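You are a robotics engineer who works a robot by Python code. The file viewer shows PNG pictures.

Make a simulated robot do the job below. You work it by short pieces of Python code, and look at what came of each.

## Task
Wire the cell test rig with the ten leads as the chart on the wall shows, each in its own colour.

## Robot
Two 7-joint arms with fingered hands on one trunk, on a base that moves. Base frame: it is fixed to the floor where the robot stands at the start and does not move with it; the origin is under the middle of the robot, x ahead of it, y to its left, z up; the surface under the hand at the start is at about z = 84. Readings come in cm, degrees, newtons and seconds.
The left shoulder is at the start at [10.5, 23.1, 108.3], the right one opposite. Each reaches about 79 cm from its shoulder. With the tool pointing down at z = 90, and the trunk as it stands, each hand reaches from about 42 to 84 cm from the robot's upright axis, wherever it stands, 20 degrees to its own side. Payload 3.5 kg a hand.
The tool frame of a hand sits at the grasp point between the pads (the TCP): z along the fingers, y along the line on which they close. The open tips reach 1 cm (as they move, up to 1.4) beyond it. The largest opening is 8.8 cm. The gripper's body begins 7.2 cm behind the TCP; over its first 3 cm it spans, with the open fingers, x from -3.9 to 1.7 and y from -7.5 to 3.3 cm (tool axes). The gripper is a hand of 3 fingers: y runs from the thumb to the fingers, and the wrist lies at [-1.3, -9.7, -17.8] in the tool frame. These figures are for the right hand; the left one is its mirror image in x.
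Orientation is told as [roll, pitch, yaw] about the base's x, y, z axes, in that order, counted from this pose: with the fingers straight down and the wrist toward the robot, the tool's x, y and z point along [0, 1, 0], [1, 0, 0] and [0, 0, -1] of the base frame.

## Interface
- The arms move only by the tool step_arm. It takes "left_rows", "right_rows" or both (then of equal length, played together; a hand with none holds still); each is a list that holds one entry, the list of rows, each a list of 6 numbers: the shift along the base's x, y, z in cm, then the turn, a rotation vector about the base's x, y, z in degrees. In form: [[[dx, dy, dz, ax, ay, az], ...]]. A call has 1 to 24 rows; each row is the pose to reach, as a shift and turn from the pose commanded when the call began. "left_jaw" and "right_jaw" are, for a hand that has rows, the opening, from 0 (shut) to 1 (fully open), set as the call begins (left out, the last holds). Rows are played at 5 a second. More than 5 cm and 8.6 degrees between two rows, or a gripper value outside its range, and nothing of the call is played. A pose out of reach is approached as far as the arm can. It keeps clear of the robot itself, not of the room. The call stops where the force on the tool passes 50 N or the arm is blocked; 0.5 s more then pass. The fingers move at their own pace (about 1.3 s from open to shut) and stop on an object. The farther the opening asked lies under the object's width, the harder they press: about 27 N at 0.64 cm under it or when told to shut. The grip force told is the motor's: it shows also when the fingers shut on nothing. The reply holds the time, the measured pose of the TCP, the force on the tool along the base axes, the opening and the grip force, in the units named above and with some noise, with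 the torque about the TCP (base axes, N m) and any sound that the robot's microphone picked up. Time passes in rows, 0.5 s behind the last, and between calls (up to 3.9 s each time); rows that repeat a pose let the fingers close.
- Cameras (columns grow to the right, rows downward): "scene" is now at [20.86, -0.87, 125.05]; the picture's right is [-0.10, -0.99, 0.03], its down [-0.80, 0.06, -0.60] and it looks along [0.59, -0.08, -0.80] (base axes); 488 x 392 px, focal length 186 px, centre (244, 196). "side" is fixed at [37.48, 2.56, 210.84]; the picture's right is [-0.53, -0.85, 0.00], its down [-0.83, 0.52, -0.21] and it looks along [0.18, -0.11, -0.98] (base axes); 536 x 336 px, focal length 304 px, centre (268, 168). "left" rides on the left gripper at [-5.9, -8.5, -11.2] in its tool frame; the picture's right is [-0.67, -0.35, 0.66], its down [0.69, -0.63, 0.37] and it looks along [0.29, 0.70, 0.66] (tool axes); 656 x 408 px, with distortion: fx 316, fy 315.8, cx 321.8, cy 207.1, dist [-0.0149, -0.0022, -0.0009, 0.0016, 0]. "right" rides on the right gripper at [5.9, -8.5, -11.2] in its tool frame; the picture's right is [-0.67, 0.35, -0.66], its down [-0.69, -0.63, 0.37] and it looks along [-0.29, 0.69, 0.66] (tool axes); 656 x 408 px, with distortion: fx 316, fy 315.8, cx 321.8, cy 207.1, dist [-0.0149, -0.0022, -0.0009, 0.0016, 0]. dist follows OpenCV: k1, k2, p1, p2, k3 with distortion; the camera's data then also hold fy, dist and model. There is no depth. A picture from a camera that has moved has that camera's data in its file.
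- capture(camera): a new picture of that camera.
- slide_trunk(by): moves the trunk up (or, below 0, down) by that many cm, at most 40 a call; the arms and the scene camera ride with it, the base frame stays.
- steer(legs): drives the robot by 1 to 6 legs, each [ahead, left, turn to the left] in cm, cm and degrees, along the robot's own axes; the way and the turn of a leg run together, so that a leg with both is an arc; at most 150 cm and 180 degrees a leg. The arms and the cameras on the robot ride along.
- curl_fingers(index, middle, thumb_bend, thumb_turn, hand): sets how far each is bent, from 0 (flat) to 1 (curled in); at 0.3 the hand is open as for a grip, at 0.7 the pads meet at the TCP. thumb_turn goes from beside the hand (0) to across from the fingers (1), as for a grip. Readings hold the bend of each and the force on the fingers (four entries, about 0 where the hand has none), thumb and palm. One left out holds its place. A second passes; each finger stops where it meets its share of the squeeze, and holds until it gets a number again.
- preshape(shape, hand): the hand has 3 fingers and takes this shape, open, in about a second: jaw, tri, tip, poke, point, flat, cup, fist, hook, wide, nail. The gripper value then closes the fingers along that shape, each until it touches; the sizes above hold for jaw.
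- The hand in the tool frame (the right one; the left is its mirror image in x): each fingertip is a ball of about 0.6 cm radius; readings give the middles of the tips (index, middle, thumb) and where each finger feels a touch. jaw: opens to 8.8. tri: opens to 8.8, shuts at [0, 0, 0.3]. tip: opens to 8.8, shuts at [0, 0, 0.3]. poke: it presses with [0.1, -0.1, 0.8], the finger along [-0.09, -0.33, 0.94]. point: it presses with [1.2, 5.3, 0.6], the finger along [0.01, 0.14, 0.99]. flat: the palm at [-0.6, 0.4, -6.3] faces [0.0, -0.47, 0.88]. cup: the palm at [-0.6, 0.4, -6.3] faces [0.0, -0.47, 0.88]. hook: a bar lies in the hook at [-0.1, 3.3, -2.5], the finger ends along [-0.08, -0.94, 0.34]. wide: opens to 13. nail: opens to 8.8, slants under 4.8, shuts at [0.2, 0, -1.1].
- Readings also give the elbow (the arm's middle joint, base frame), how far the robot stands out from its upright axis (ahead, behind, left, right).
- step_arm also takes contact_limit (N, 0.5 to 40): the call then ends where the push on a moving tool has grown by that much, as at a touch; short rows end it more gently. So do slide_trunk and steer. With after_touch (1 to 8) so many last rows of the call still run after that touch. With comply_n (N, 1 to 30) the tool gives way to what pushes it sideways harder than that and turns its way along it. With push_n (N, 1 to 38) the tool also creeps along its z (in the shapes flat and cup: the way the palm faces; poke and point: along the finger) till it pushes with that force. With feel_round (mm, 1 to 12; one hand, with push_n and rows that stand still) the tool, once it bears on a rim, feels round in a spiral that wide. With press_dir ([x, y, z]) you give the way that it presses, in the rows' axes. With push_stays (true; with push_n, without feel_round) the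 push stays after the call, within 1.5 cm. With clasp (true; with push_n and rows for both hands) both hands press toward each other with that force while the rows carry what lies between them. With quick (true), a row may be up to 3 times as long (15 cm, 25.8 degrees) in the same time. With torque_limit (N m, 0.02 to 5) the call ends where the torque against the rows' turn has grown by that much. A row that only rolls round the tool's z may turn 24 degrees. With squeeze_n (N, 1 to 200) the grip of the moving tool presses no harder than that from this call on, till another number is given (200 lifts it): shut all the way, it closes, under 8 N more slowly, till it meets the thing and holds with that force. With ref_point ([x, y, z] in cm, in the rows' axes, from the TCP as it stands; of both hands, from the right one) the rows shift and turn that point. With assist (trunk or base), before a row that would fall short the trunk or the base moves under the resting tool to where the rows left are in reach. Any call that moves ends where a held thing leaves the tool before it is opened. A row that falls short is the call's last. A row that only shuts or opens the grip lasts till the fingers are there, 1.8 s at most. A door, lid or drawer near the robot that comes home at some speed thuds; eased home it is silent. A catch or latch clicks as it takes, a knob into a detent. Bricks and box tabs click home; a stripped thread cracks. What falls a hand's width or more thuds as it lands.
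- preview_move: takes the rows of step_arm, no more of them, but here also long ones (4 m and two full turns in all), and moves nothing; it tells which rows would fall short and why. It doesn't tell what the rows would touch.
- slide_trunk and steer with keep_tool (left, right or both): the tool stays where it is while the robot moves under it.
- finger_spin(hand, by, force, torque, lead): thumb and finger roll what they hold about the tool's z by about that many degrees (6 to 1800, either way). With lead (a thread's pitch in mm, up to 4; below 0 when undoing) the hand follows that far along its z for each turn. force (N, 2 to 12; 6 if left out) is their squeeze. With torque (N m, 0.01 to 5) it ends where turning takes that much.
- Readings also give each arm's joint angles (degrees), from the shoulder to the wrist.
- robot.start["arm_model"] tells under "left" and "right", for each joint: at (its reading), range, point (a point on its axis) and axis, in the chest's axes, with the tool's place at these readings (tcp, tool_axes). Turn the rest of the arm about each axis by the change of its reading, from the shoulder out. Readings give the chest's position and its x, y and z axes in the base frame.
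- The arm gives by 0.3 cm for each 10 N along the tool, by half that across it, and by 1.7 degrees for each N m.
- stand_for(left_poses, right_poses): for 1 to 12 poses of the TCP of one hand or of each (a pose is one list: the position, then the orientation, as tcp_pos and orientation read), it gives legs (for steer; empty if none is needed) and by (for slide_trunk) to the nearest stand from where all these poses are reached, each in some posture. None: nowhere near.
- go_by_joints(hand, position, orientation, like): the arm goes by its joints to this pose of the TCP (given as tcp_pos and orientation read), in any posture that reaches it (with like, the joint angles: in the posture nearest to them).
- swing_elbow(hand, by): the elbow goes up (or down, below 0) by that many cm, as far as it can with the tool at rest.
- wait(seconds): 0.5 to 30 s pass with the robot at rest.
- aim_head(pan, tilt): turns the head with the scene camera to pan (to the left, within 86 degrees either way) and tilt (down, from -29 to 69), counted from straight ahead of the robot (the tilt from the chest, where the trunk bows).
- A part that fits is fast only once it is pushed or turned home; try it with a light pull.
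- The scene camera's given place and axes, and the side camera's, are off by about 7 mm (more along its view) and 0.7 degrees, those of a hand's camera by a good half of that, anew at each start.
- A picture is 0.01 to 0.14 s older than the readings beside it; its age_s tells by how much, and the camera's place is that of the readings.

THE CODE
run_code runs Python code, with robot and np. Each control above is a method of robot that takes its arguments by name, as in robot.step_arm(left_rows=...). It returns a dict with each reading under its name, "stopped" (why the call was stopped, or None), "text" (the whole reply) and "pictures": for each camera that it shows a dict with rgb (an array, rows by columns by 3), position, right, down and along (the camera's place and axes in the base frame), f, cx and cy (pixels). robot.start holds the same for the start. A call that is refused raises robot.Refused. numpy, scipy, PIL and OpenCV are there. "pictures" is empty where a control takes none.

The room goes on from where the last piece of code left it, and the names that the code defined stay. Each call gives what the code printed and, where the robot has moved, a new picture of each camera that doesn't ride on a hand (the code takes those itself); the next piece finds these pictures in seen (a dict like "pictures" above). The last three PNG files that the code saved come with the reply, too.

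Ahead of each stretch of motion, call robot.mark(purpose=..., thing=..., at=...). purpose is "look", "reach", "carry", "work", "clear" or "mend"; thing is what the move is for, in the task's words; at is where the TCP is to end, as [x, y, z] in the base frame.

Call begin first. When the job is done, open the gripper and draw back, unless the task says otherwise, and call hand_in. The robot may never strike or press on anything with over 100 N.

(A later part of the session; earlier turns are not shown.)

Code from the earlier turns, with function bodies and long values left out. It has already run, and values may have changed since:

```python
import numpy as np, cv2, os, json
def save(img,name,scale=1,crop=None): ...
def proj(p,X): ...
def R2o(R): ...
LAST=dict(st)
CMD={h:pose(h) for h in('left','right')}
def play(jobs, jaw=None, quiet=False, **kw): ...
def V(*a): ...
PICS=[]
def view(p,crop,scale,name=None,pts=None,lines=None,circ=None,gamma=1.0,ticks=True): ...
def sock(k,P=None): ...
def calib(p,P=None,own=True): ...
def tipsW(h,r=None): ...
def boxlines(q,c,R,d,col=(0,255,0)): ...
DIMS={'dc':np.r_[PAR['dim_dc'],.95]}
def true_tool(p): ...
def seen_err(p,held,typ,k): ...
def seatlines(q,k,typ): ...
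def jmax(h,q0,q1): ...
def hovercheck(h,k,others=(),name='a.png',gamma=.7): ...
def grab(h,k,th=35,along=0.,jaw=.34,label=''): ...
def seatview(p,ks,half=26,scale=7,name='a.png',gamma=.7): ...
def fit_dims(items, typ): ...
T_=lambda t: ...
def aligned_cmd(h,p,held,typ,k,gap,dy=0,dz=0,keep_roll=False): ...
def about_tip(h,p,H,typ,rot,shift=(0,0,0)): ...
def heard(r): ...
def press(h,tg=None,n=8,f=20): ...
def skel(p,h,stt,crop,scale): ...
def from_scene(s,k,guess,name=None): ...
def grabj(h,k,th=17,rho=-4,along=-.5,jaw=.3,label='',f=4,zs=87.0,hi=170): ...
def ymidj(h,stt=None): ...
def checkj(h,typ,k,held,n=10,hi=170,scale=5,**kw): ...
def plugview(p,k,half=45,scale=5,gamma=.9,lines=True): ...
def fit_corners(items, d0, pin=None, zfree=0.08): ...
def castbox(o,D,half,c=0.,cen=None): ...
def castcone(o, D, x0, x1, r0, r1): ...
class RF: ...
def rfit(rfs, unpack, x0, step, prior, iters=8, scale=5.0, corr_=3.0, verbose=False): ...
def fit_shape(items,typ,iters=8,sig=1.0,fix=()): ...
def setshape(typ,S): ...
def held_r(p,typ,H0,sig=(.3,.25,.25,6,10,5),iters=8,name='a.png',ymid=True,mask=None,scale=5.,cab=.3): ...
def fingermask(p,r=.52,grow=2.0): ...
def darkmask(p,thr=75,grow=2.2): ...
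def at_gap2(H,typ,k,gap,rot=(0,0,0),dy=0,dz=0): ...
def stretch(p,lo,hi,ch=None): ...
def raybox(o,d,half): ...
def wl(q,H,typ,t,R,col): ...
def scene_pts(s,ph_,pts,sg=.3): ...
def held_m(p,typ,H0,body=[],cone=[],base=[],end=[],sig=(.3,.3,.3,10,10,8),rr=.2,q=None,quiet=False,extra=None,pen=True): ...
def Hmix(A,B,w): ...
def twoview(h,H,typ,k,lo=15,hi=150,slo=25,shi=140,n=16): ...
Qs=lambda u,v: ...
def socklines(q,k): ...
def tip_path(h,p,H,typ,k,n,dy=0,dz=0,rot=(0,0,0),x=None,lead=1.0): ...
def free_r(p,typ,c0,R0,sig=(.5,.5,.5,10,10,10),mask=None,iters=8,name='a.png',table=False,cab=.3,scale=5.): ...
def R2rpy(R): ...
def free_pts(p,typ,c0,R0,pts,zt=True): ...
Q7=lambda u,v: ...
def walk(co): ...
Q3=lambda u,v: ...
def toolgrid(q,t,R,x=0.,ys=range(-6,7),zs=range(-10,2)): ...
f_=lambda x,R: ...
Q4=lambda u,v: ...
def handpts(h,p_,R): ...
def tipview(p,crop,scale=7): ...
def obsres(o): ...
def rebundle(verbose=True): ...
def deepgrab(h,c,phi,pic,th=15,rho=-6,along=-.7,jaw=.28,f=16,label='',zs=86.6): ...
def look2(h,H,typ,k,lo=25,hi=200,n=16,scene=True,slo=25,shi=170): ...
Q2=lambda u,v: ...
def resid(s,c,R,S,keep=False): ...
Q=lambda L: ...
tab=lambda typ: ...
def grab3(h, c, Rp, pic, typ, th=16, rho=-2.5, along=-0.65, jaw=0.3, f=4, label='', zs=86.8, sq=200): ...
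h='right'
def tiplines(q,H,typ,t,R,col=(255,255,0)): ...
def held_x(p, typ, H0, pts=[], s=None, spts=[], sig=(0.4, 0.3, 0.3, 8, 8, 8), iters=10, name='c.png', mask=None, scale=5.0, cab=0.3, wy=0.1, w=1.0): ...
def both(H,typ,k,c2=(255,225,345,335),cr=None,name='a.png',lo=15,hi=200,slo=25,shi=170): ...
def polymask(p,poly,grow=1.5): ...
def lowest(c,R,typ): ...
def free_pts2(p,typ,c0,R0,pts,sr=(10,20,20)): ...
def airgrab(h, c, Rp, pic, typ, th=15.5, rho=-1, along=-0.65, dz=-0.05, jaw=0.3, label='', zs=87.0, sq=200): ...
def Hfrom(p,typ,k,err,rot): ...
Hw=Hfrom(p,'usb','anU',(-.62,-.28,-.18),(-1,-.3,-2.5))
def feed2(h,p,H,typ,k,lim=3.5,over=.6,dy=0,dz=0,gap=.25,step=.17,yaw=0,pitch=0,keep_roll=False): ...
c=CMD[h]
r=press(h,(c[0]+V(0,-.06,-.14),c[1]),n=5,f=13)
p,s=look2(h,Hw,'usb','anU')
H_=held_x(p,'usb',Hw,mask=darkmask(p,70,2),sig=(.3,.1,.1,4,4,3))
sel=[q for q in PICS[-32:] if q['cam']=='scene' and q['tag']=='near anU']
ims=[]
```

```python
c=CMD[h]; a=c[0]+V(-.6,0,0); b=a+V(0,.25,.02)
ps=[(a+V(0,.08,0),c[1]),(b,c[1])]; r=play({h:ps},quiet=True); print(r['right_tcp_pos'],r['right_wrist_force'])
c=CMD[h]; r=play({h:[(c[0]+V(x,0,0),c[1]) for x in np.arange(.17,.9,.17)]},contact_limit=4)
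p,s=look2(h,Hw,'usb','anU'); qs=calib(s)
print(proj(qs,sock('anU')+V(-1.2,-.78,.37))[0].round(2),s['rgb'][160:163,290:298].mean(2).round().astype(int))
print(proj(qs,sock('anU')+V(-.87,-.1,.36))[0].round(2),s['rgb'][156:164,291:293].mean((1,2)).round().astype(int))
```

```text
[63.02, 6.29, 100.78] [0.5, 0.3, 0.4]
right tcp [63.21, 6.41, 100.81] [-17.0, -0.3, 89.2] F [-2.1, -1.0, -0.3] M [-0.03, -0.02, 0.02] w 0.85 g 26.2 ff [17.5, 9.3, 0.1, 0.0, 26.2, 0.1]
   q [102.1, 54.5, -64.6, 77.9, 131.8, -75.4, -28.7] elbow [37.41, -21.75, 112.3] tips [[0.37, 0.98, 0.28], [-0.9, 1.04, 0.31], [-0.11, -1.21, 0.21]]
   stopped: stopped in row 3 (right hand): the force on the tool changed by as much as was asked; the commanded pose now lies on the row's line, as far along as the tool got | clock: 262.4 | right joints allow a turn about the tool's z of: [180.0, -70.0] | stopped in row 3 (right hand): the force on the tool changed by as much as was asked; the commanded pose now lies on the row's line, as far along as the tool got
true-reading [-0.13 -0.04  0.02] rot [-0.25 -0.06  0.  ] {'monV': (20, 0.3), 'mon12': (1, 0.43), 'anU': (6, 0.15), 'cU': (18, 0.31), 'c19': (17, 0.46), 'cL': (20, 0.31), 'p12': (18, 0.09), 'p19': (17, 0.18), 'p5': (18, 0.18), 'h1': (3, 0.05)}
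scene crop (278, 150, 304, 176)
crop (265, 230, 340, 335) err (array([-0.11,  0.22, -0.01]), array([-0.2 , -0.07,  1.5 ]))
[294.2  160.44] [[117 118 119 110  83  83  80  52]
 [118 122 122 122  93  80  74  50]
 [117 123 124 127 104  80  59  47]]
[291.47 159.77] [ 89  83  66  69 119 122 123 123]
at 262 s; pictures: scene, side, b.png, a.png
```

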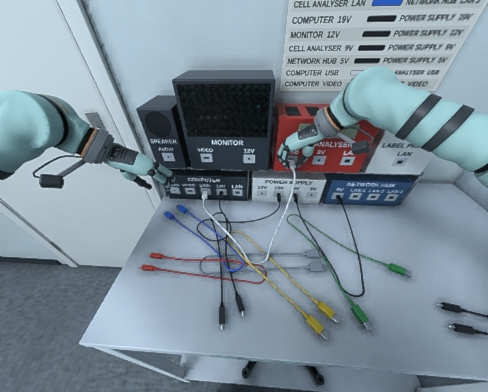

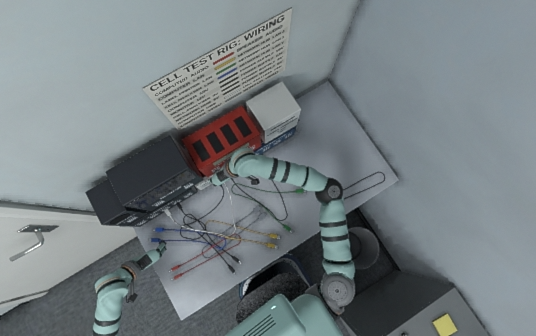

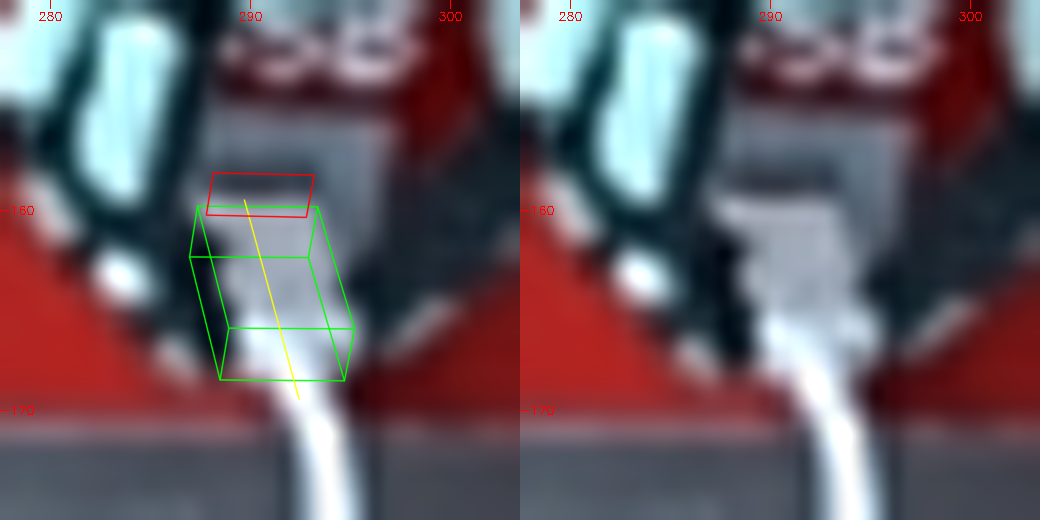

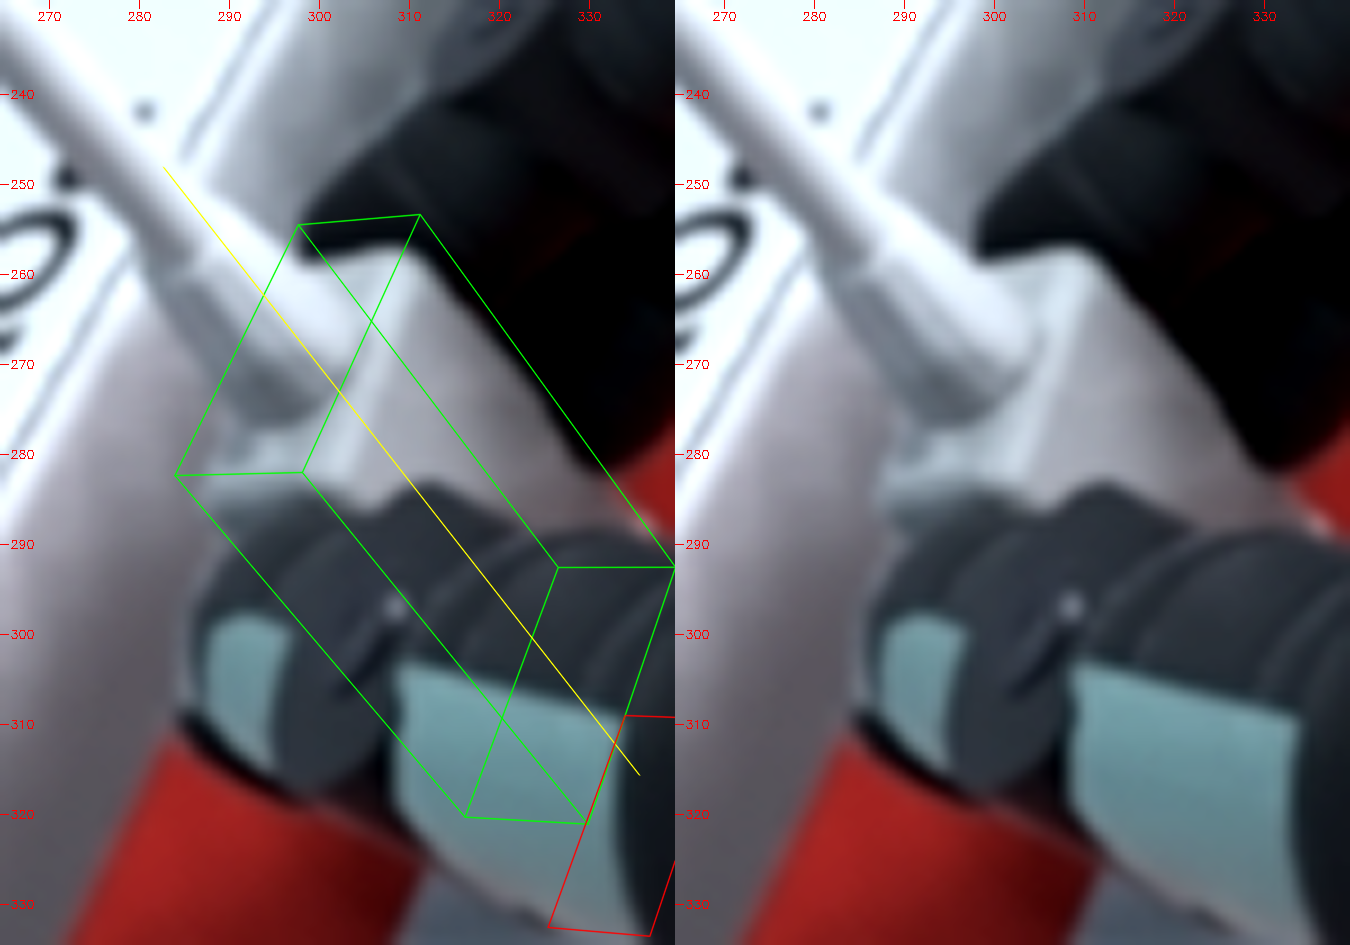

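```python
def prof(s,k,hw=.78,hh=.37,L=.84):
    qs=calib(s); a=proj(qs,sock(k)+V(-L-.36,-hw,hh))[0]; b=proj(qs,sock(k)+V(-L-.03,-.1,hh-.01))[0]; u,v=int(round(a[0])),int(round(a[1]+.01))
    print('right edge',a.round(2),'u from',u-4,s['rgb'][v:v+2,u-4:u+4].mean(2).round().astype(int).tolist())
    u,v=int(b[0]),int(round(b[1])); print('front edge',b.round(2),'v from',v-4,s['rgb'][v-4:v+4,u:u+2].mean((1,2)).round().astype(int))
c=CMD[h]; tg=(c[0]+V(0,-.2,-.2),c[1])
r=play({h:[tg]*6},push_n=14,press_dir=[1,0,0]); print(r.get('right_mean force'))
p,s=look2(h,Hw,'usb','anU'); prof(s,'anU')
```

```text
right tcp [63.73, 6.3, 100.58] [-17.0, -0.2, 89.1] F [-2.3, 1.7, -0.7] M [0.05, 0.04, 0.04] w 0.81 g 26.9 ff [16.9, 8.5, 0.1, 0.0, 23.6, 0.1]
   q [101.9, 53.7, -64.4, 76.1, 132.1, -75.9, -29.8] elbow [37.56, -21.51, 112.39] tips [[0.45, 0.89, 0.32], [-0.9, 1.04, 0.31], [0.46, -1.01, 0.19]]
   stopped: None | clock: 264.1 | right joints allow a turn about the tool's z of: [180.0, -60.0]
[-6.96, 1.74, -0.22]
true-reading [-0.09 -0.01  0.08] rot [-0.08 -0.08 -0.04] {'monV': (20, 0.33), 'mon12': (7, 0.33), 'anU': (5, 0.31), 'cU': (17, 0.37), 'c19': (16, 0.38), 'cL': (20, 0.31), 'p12': (17, 0.07), 'p19': (17, 0.11), 'p5': (18, 0.14), 'p9': (1, 0.14), 'h1': (2, 1.1)}
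scene crop (278, 150, 304, 176)
crop (265, 230, 340, 335) err (array([ 0.45,  0.15, -0.18]), array([-0.26, -0.03,  1.57]))
right edge [294.37 160.5 ] u from 290 [[99, 105, 106, 105, 87, 73, 67, 48], [98, 107, 109, 110, 92, 72, 57, 49]]
front edge [291.64 159.84] v from 156 [ 88  90  75  50  92 105 108 109]
at 264 s; pictures: scene, side, b.png, a.png
```

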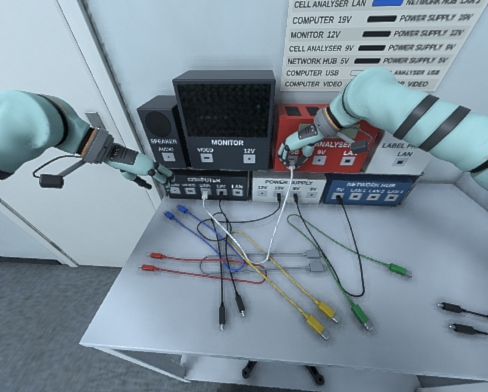

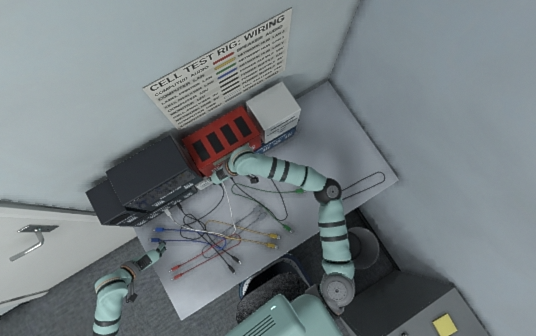

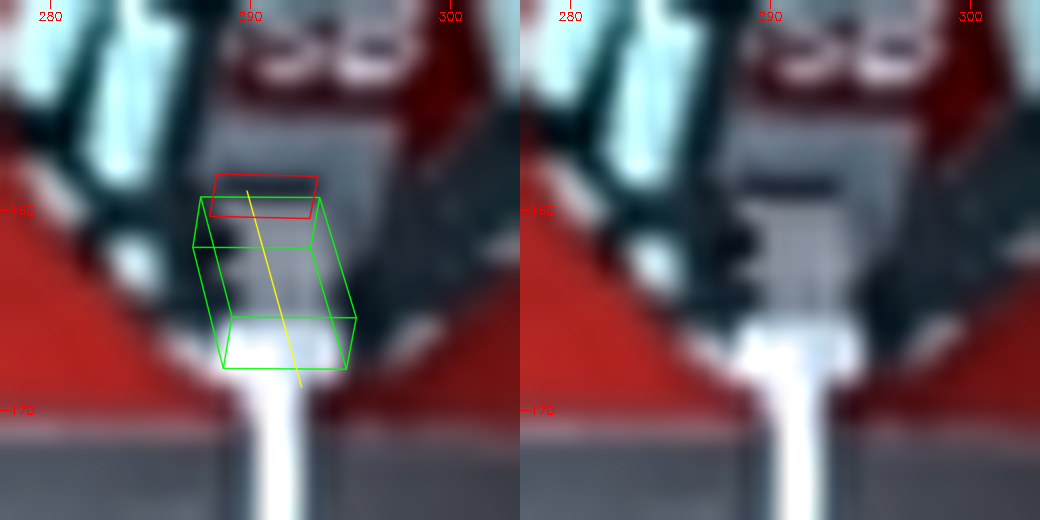

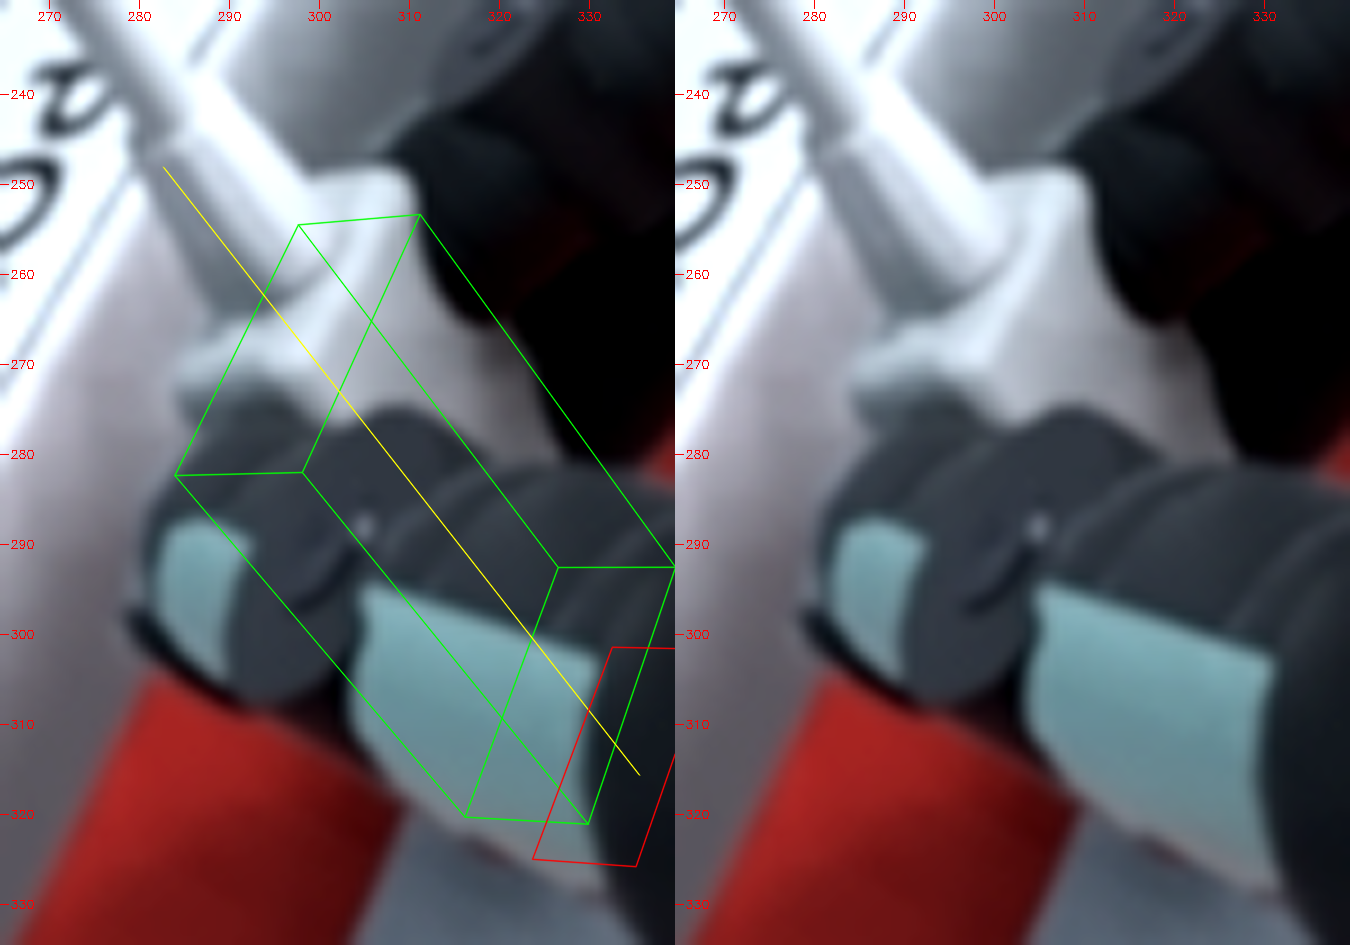

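```python
def rect(q_,k,hw=1.1,hh=.7,ppc=200,lo=0,hi=150):
    qq=calib(q_); ys=np.linspace(hw,-hw,int(2*hw*ppc)); zs=np.linspace(hh,-hh,int(2*hh*ppc)); Y,Z=np.meshgrid(ys,zs)
    uv=proj(qq,sock(k)+np.stack([0*Y,Y,Z],-1).reshape(-1,3)).reshape(Y.shape+(2,)).astype(np.float32)
    im=cv2.remap(q_['rgb'],uv[...,0],uv[...,1],cv2.INTER_CUBIC); im=np.clip((im.astype(float)-lo)/(hi-lo),0,1)**.6*255; im=np.ascontiguousarray(im.astype(np.uint8))
    for y in(-.6,0,.6): cv2.line(im,(int((hw-y)*ppc),0),(int((hw-y)*ppc),12),(255,0,0),1)
    for z in(-.25,0,.25): cv2.line(im,(0,int((hh-z)*ppc)),(12,int((hh-z)*ppc)),(255,0,0),1)
    cv2.putText(im,'%d %s'%(q_['id'],k),(20,22),0,.6,(255,255,0),2); return im
out=[]
for k in('anU','cU'):
    L=[]
    for q_ in PICS:
        if q_['cam'] not in('left','right'): continue
        try: qq=calib(q_)
        except Exception: continue
        d=sock(k)-qq['position']; u=proj(qq,sock(k))[0]
        if 10<u[0]<640 and 10<u[1]<395 and d@qq['along']>0:
            val=q_['rgb'][int(round(u[1])),int(round(u[0]))].max(); u2=proj(qq,sock(k)+V(0,-.9,0))[0]; v2=q_['rgb'][int(round(min(u2[1],407))),int(round(min(u2[0],655)))].max()
            if val<70 and v2>90: L.append((np.linalg.norm(d)/(d[0]/np.linalg.norm(d)),q_))
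    L.sort(key=lambda x:x[0]); print(k,[(round(a),q_['id']) for a,q_ in L[:8]])
    ims=[rect(q_,k,hi=220) for a,q_ in L[:8]]
    while len(ims)<8: ims.append(ims[0]*0)
    out+=[np.hstack(ims[:4]),np.hstack(ims[4:])]
save(np.vstack(out),'a.png')
```

```text
anU [(23, 118), (23, 151), (23, 149), (24, 147), (24, 145), (24, 116), (25, 128), (25, 136)]
cU [(20, 88), (20, 89), (20, 79), (21, 87), (21, 93), (21, 85), (24, 70), (24, 73)]
at 264 s; pictures: a.png
```

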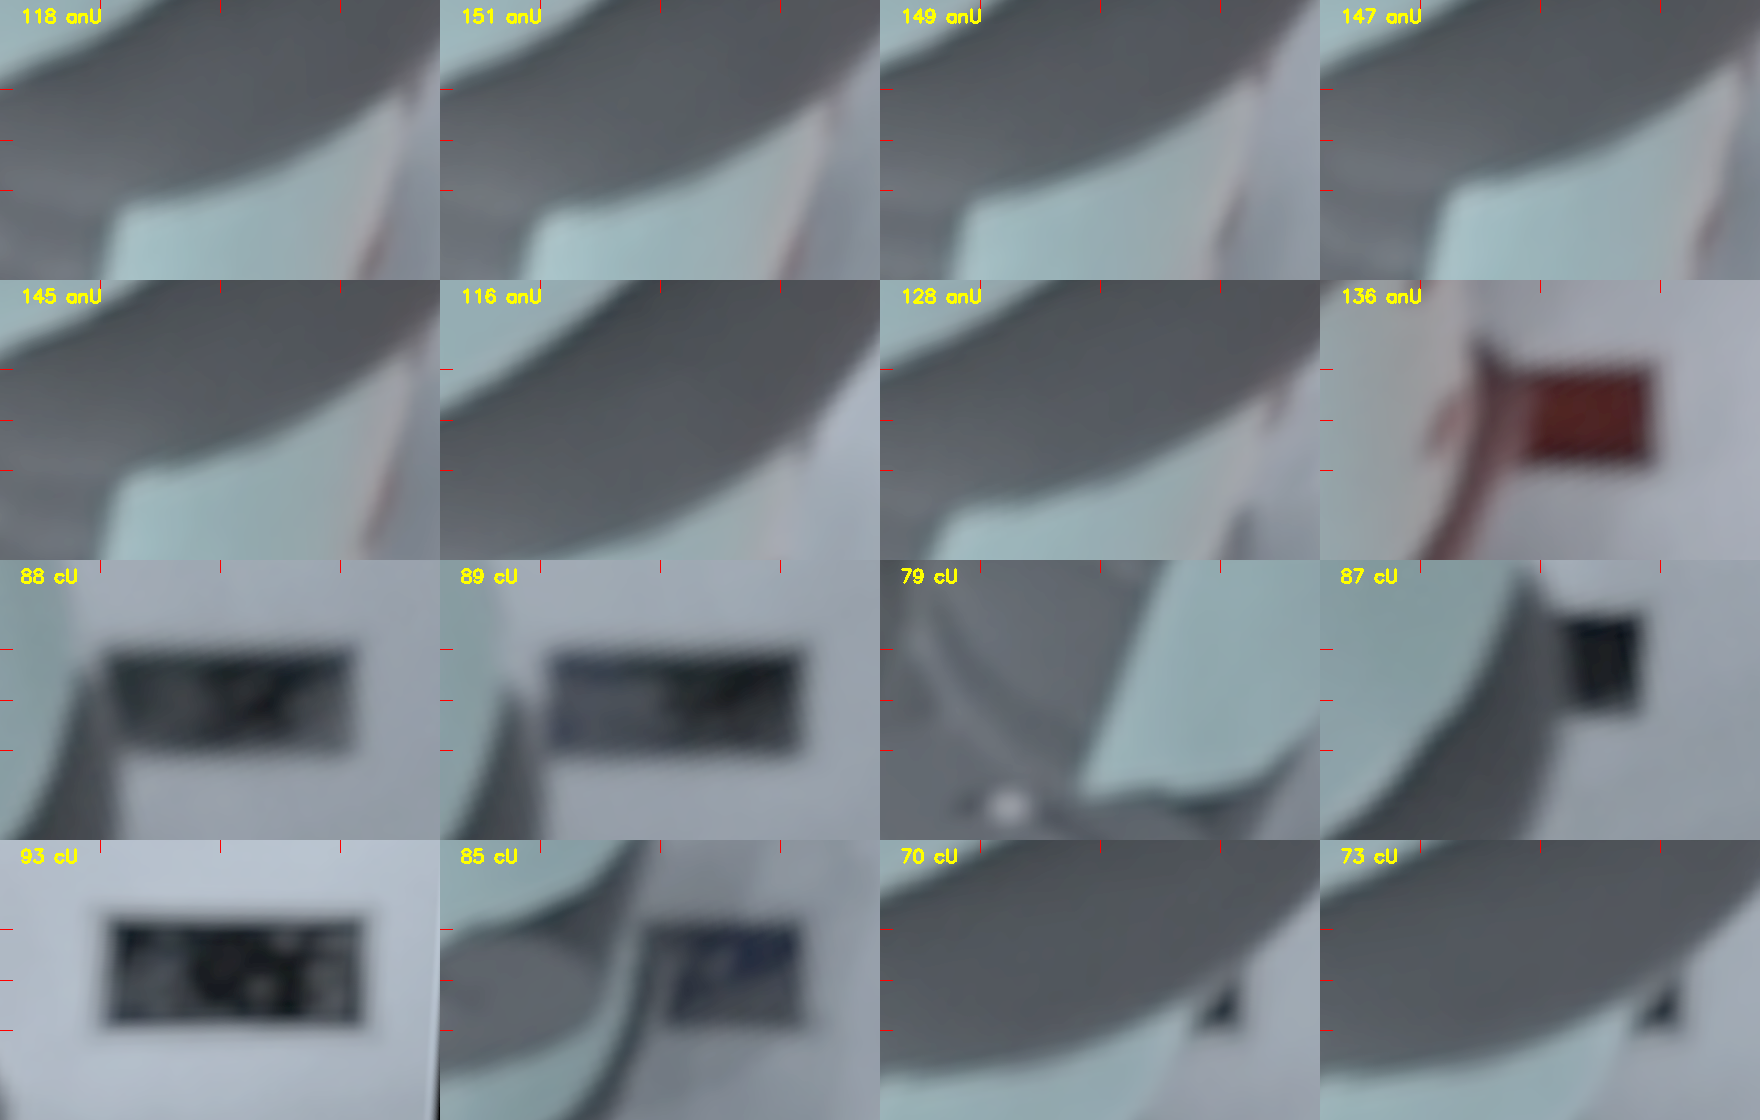

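```python
print(LAST['right_touch'],tipsW(h))
H0=Hfrom(p,'usb','anU',(0.03,0.03,0),(-4,0,-7))
mk=polymask(p,[(310,245),(311,258),(315,266),(321,267),(324,274),(328,283),(345,283),(345,245)],1.5)|darkmask(p,70,2)
H11=held_x(p,'usb',H0,s=s,spts=[((-1.5,0,0),(291.45,None),.2),((1.15,-.78,.37),(294.0,None),.2),((1.47,-.1,.36),(None,159.75),.2)],mask=mk,sig=(.3,.3,.3,10,8,8),wy=.2,iters=14)
print(seen_err(p,H11,'usb','anU')); both(H11,'usb','anU',c2=(265,230,335,300))
for q_ in PICS[143:]:
    if q_['cam']=='right': print(q_['state']['clock'],q_['state']['right_moment'],q_['state']['right_wrist_force'])
save(np.hstack([view(stretch(PICS[i],40,220),(275,238,335,298),8) for i in(143,149,151)]),'b.png')
```

```text
[[0.43, 0.86, 0.29], [-0.67, 0.94, 0.55], [0.42, -0.7, 0.2]] [[ 63.41   7.2  100.15]
 [ 64.7    7.33 100.55]
 [ 63.33   5.3  100.26]]
change [-0.22 -0.11  0.21  7.4  -1.24  7.47] +- [0.03 0.03 0.03 1.36 0.76 0.65] rms 14.4 obs [ 1.3 -1.6 -1.6]
  tips in plug [[-0.45, 0.71, -0.54], [0.85, 0.85, -0.17], [-0.54, -1.18, -0.31]] touch [[-0.44, 0.68, -0.5], [0.69, 0.74, -0.46], [-0.49, -0.87, -0.32]]
(array([-0.18,  0.27,  0.26]), array([ 3.31, -1.42,  0.52]))
257.0 [0.02, 0.01, 0.0] [0.2, 0.5, -0.9]
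259.2 [0.03, -0.01, 0.01] [-1.9, 0.1, -0.8]
260.3 [0.05, 0.03, -0.01] [-8.4, 0.6, -0.7]
262.4 [-0.03, -0.02, 0.02] [-2.1, -1.0, -0.3]
264.1 [0.05, 0.04, 0.04] [-2.3, 1.7, -0.7]
at 264 s; pictures: c.png, a.png, b.png
```

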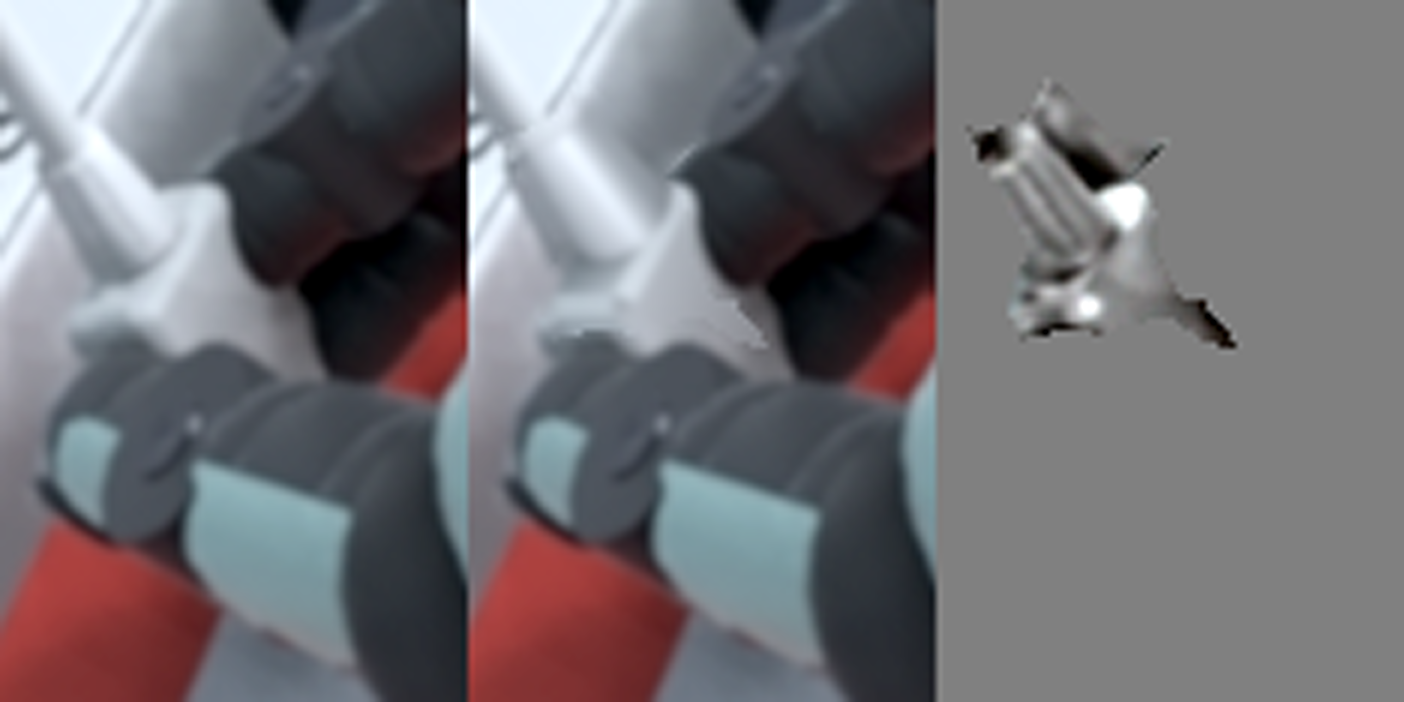

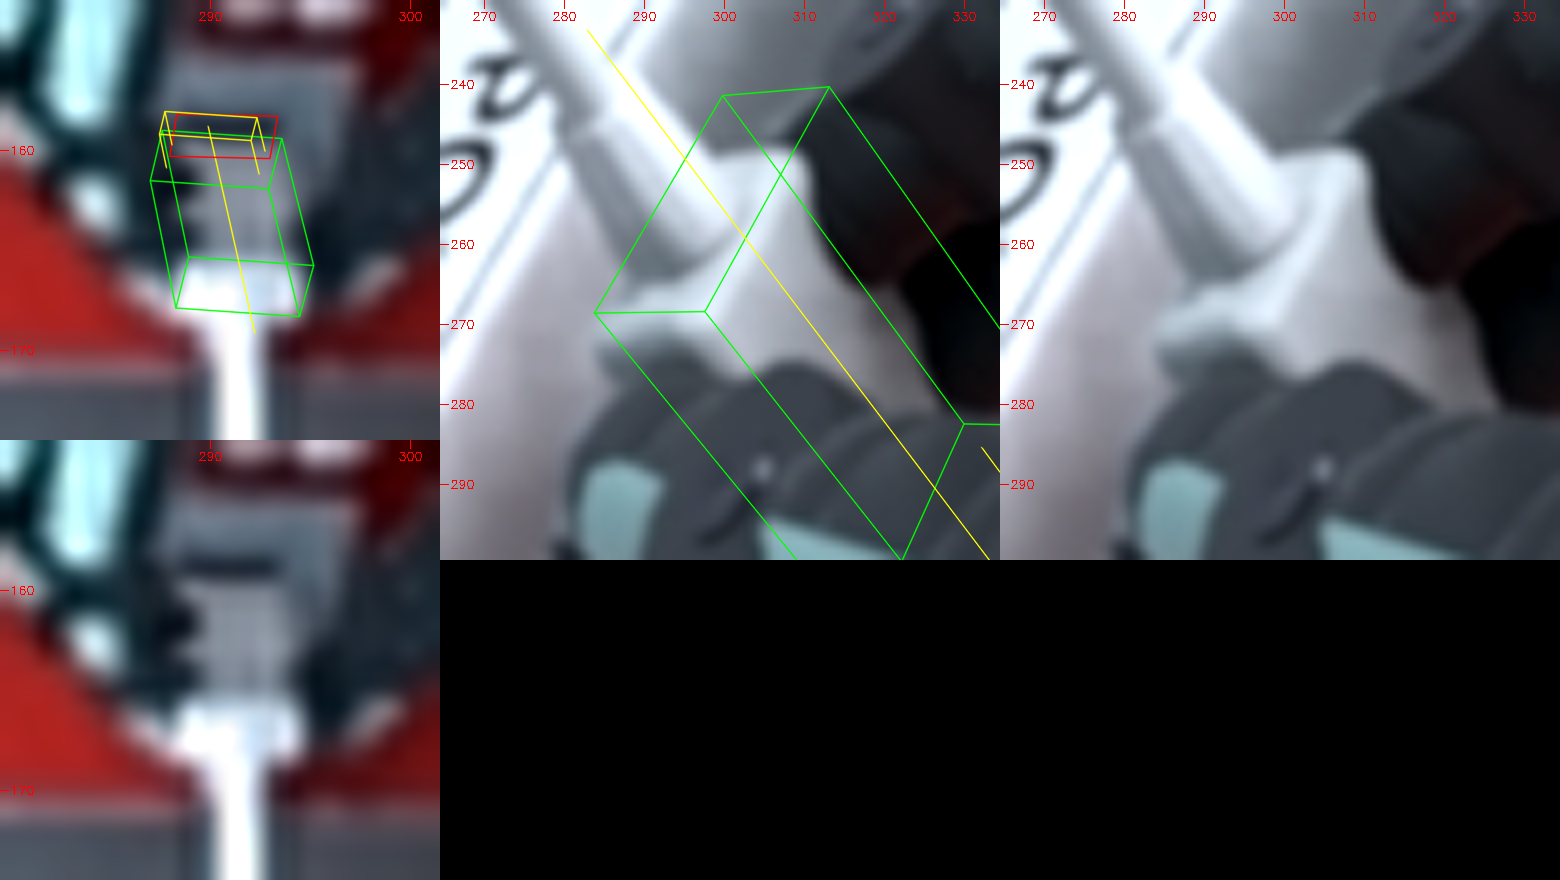

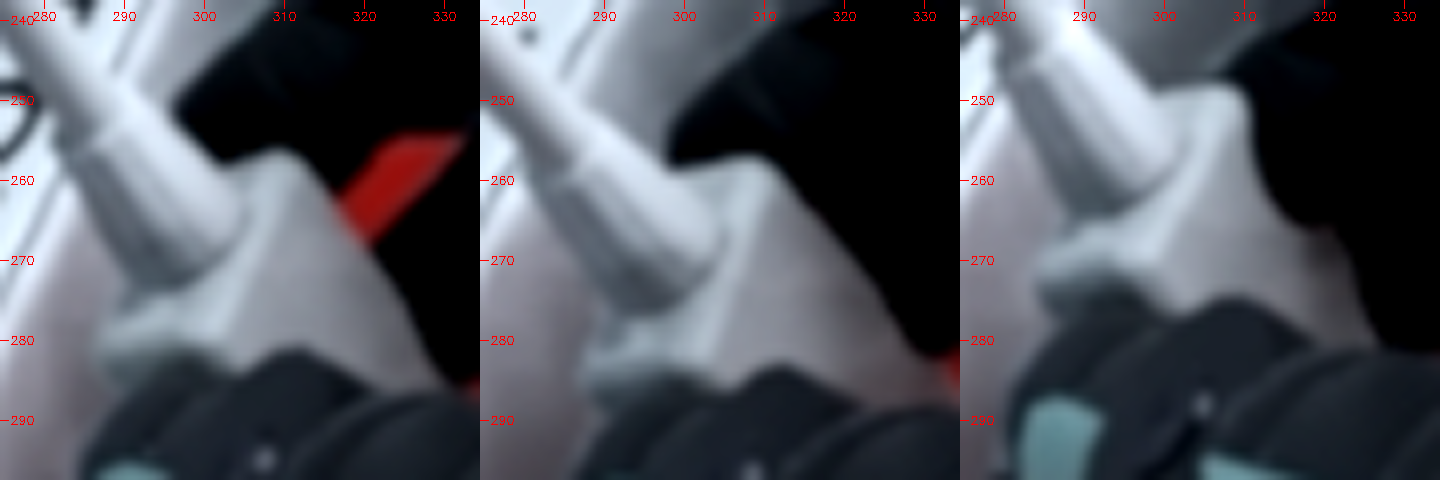

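```python
print([(q['id'],q['cam'][0],q['tag'][:18],q['state']['clock']) for q in PICS[60:143] if q['cam']!='scene'])
def crop_at(q_,X,half=45,z=4,lo=10,hi=250):
    qq=calib(q_); u=proj(qq,X)[0].round().astype(int); u[0]=np.clip(u[0],half,655-half); u[1]=np.clip(u[1],half,407-half)
    im=np.ascontiguousarray(view(stretch(q_,lo,hi),(int(u[0]-half),int(u[1]-half),int(u[0]+half),int(u[1]+half)),z)); cv2.putText(im,str(q_['id']),(20,40),0,.9,(255,255,0),2); return im
ims=[crop_at(PICS[112],sock('cU')+V(-1.5,0,0),half=40,z=6),crop_at(PICS[141],V(56.1,-6.6,84.8),half=40,z=6),crop_at(PICS[151],sock('cU')+V(-1.5,0,0),half=40,z=6)]
save(np.hstack(ims),'a.png')
```

```text
[(61, 's', 'ctx side', 114.3), (62, 'r', 'ctx right', 114.3), (63, 'r', 'hover white2', 118.3), (64, 'r', 'closed white2', 122.9), (65, 'r', 'lifted white2', 125.0), (67, 'r', 'mid white2', 129.5), (69, 's', '', 129.5), (70, 'r', 'pre cU', 134.9), (71, 'l', 'pre cU', 134.9), (73, 'r', 'pre cU b', 134.9), (75, 'r', 'near cU', 136.2), (77, 'r', 'near cU', 137.5), (79, 'r', 'near cU', 139.7), (81, 'r', 'near cU', 141.7), (83, 'r', 'near cU', 144.2), (85, 'r', 'near cU', 146.3), (87, 'r', 'toppled', 150.7), (88, 'r', 'toppled', 158.7), (89, 'r', 'pinned', 158.7), (90, 'r', 'hover white2 b', 170.5), (91, 'r', 'hover white2 b', 176.6), (93, 'r', 'around white2', 180.4), (95, 's', '', 180.4), (96, 'l', 'hover white2 L', 185.9), (97, 'r', 'hover white1', 185.9), (98, 'l', 'closed white2 L', 191.9), (99, 'l', 'closed white2 L2', 194.2), (100, 'l', 'near cU', 196.9), (102, 'l', 'near cU', 198.2), (104, 'l', 'near cU', 200.0), (106, 'l', 'near cU', 201.4), (108, 'l', 'near cU', 202.8), (110, 'l', 'near cU', 204.6), (112, 'l', 'after cU', 210.1), (113, 'r', 'hover white1 b', 210.1), (115, 'r', 'closed white USB l', 215.5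), (116, 'r', 'near anU', 219.1), (118, 'r', 'near anU', 220.9), (120, 'r', 'near anU', 223.2), (122, 'r', 'near anU', 224.8), (124, 'r', 'near anU', 225.8), (126, 'r', 'near anU', 227.0), (128, 'r', 'near anU', 228.0), (130, 'r', 'near anU', 229.2), (132, 'r', 'near anU', 230.3), (134, 'r', 'after curl', 230.3), (136, 'r', 'skewed', 239.2), (138, 'r', 'lay white', 242.7), (140, 'r', 'laid white', 245.7), (141, 'r', 'hover white1 c', 249.6), (142, 'r', 'closed white lead:', 253.5)]
at 264 s; pictures: a.png
```

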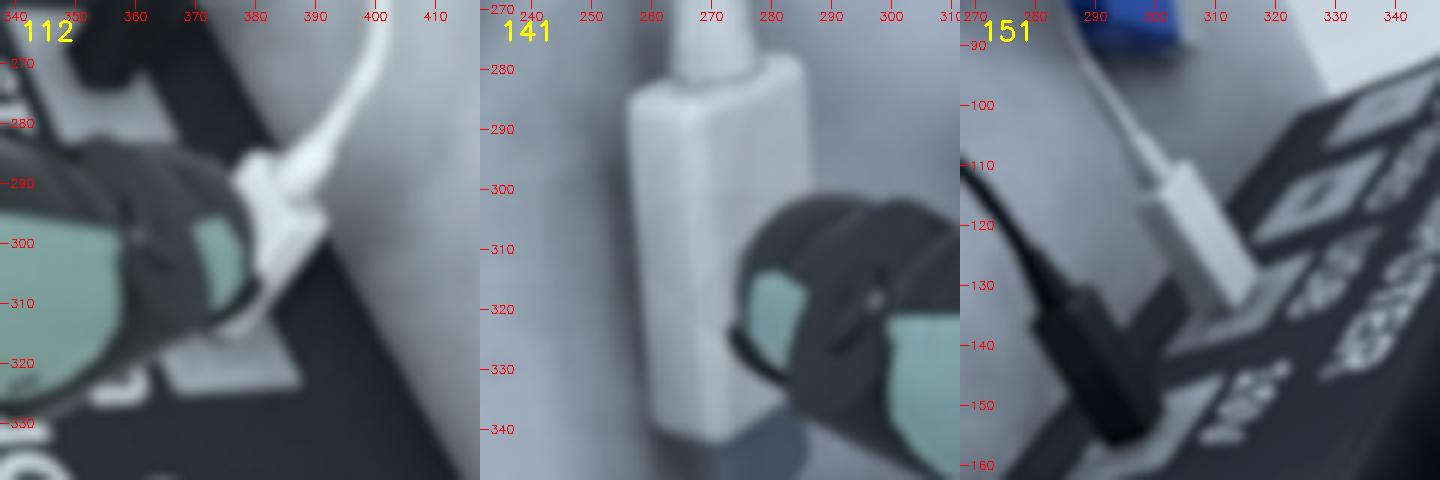

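```python
ims=[]
for i in(63,87,88,89,90,91,93,96,97,113,98,115):
    q_=PICS[i]; x0=190 if q_['cam']=='right' else 290
    im=np.ascontiguousarray(view(stretch(q_,10,245),(x0,220,x0+160,400),3)); cv2.putText(im,str(i),(20,50),0,.9,(255,255,0),2); ims.append(im)
save(np.vstack([np.hstack(ims[i:i+4]) for i in(0,4,8)]),'a.png')
```

```text
at 264 s; pictures: a.png
```

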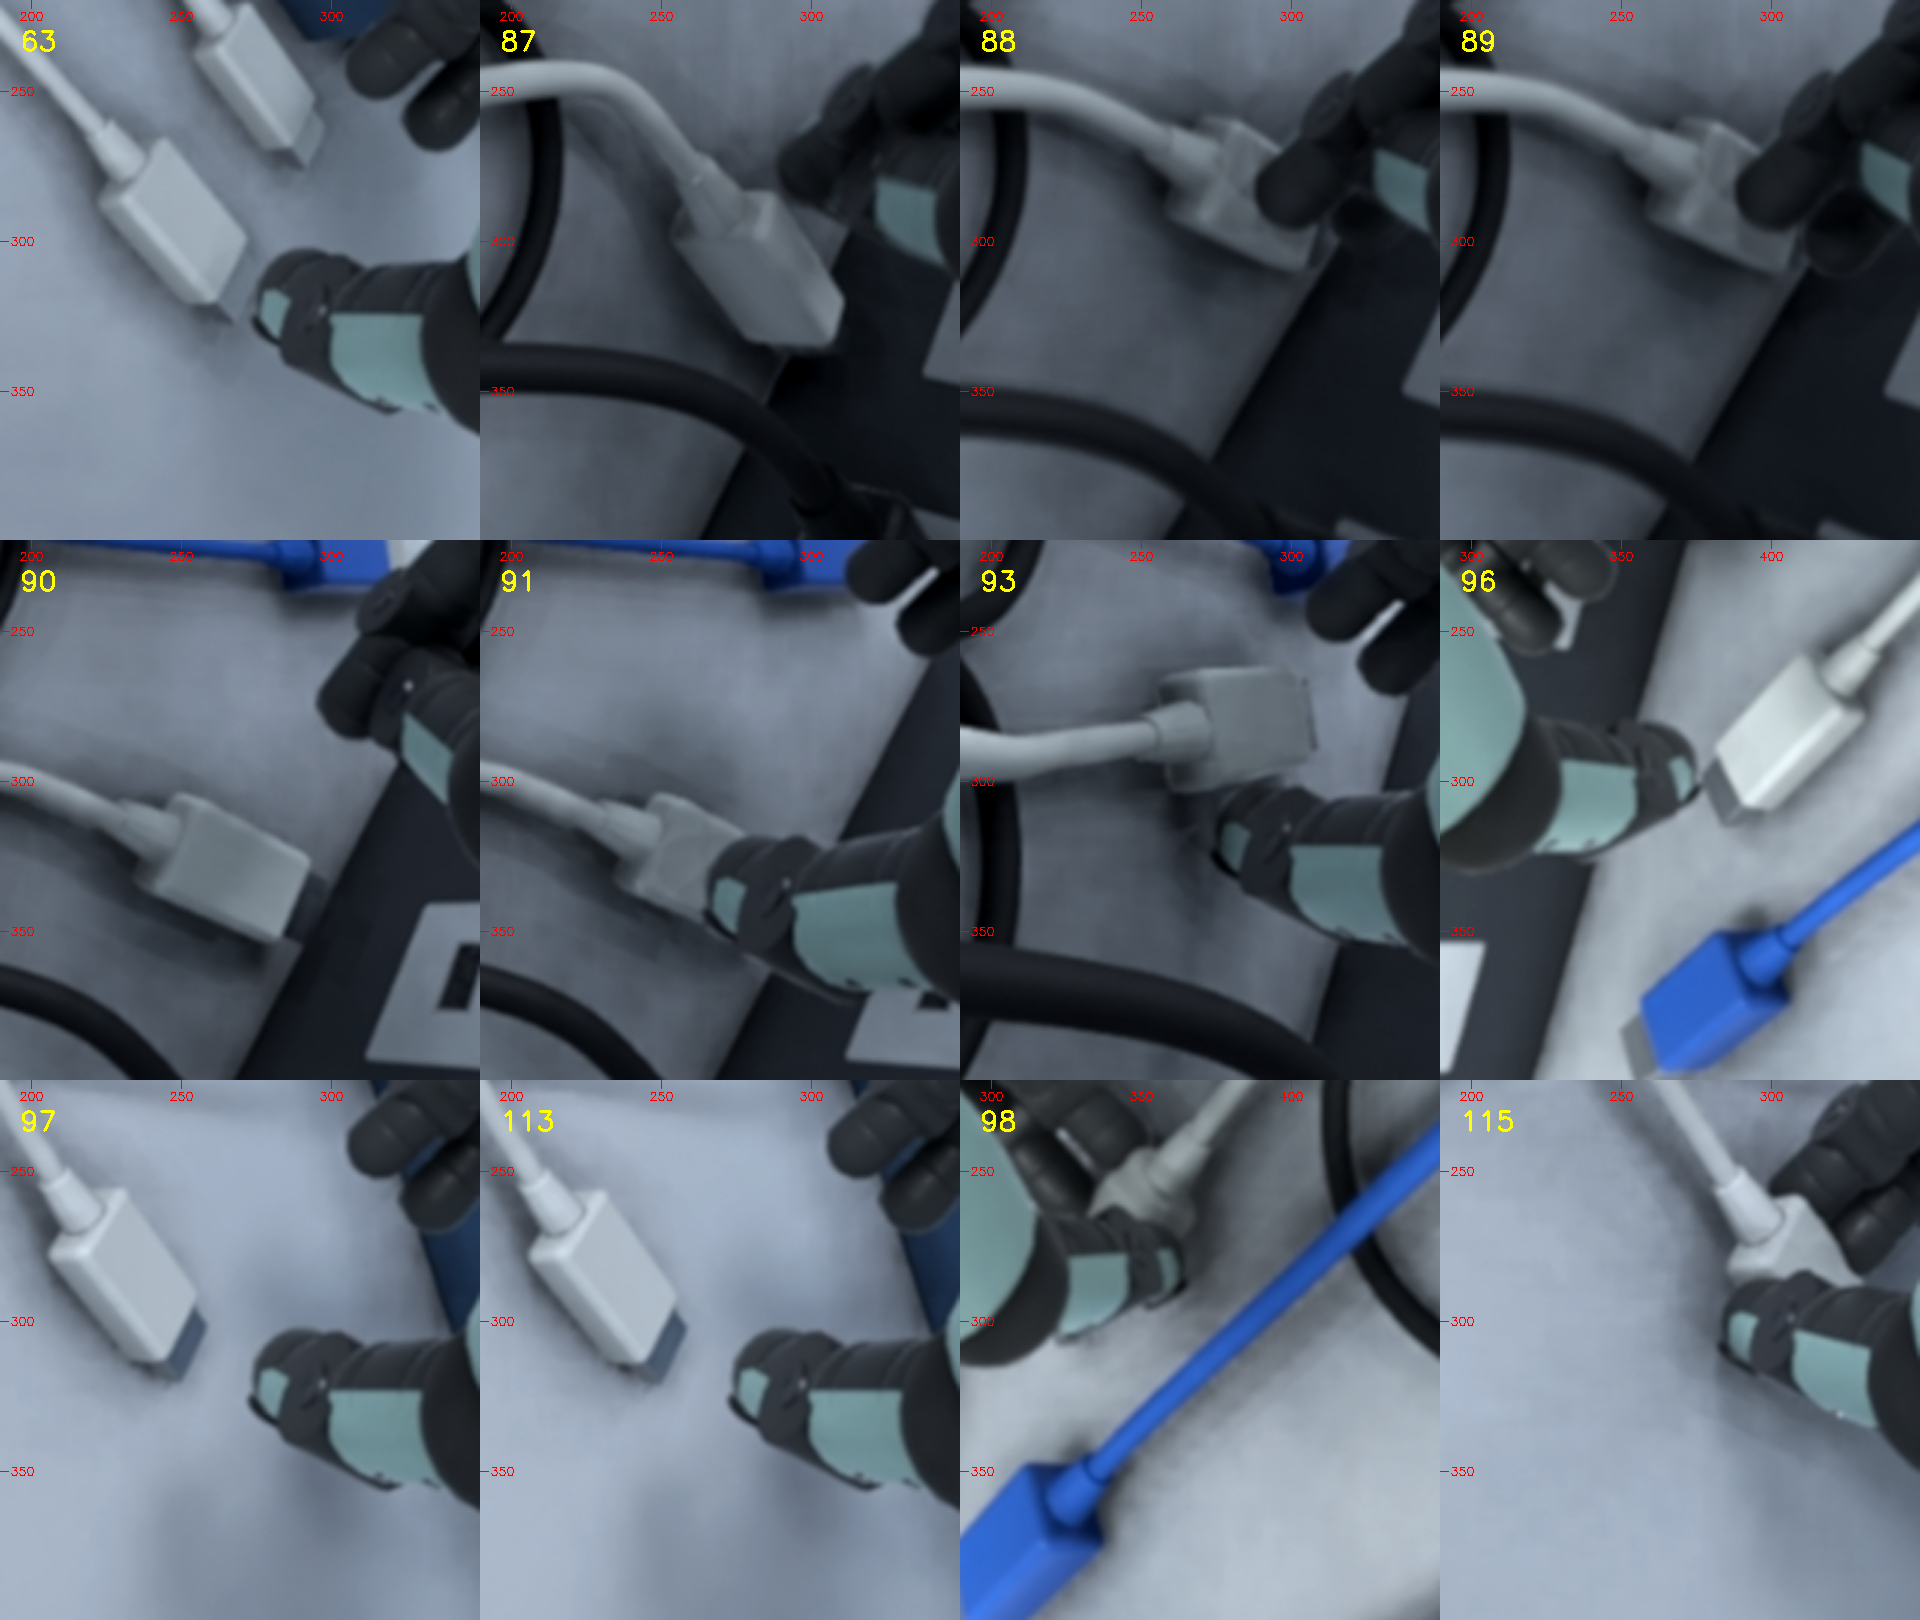

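```python
ims=[];ims2=[]
for i in(102,104,106,108,110):
    q_=PICS[i]; st=q_['state']; t_,R_=true_tool(q_); print(i,t_.round(2),R2o(R_),st['left_wrist_force'],st.get('left_mean force'),st['left_moment'])
    ims.append(view(stretch(q_,20,200),(310,235,370,325),6,lines=socklines(calib(q_),'cU')[:4]))
    s_=PICS[i+1]; qs=calib(s_); u=proj(qs,sock('cU')+V(-1.5,0,0))[0].round().astype(int); cr=(int(u[0]-9),int(u[1]-9),int(u[0]+9),int(u[1]+9))
    ims2.append(view(stretch(s_,25,190),cr,20,lines=boxlines(qs,sock('cU')-V(2.34,0,0),np.eye(3),DIMS['usb'][:3])+socklines(qs,'cU')[:4]))
save(np.vstack([np.hstack(ims),np.hstack(ims2)]),'a.png')
```

```text
102 [62.89 31.79 88.53] [ 22.5   -2.19 -88.29] [0.0, -0.7, 0.1] None [0.0, -0.01, 0.01]
104 [63.34 31.62 88.57] [ 23.47  -3.51 -87.84] [-0.3, -1.3, -0.2] None [0.0, 0.02, -0.02]
106 [63.59 31.71 88.71] [ 23.25  -4.84 -89.07] [-7.7, -1.9, 0.9] [-5.89, -1.11, 0.81] [-0.04, 0.04, -0.01]
108 [64.08 31.65 88.61] [ 27.36  -5.12 -89.54] [-12.3, -0.4, 2.2] [-12.89, -0.98, 1.24] [-0.04, 0.08, -0.02]
110 [64.56 31.7  88.62] [ 29.01  -5.12 -89.65] [-16.9, 1.7, 5.7] [-16.67, 1.59, 4.5] [-0.06, 0.1, -0.06]
at 264 s; pictures: a.png
```

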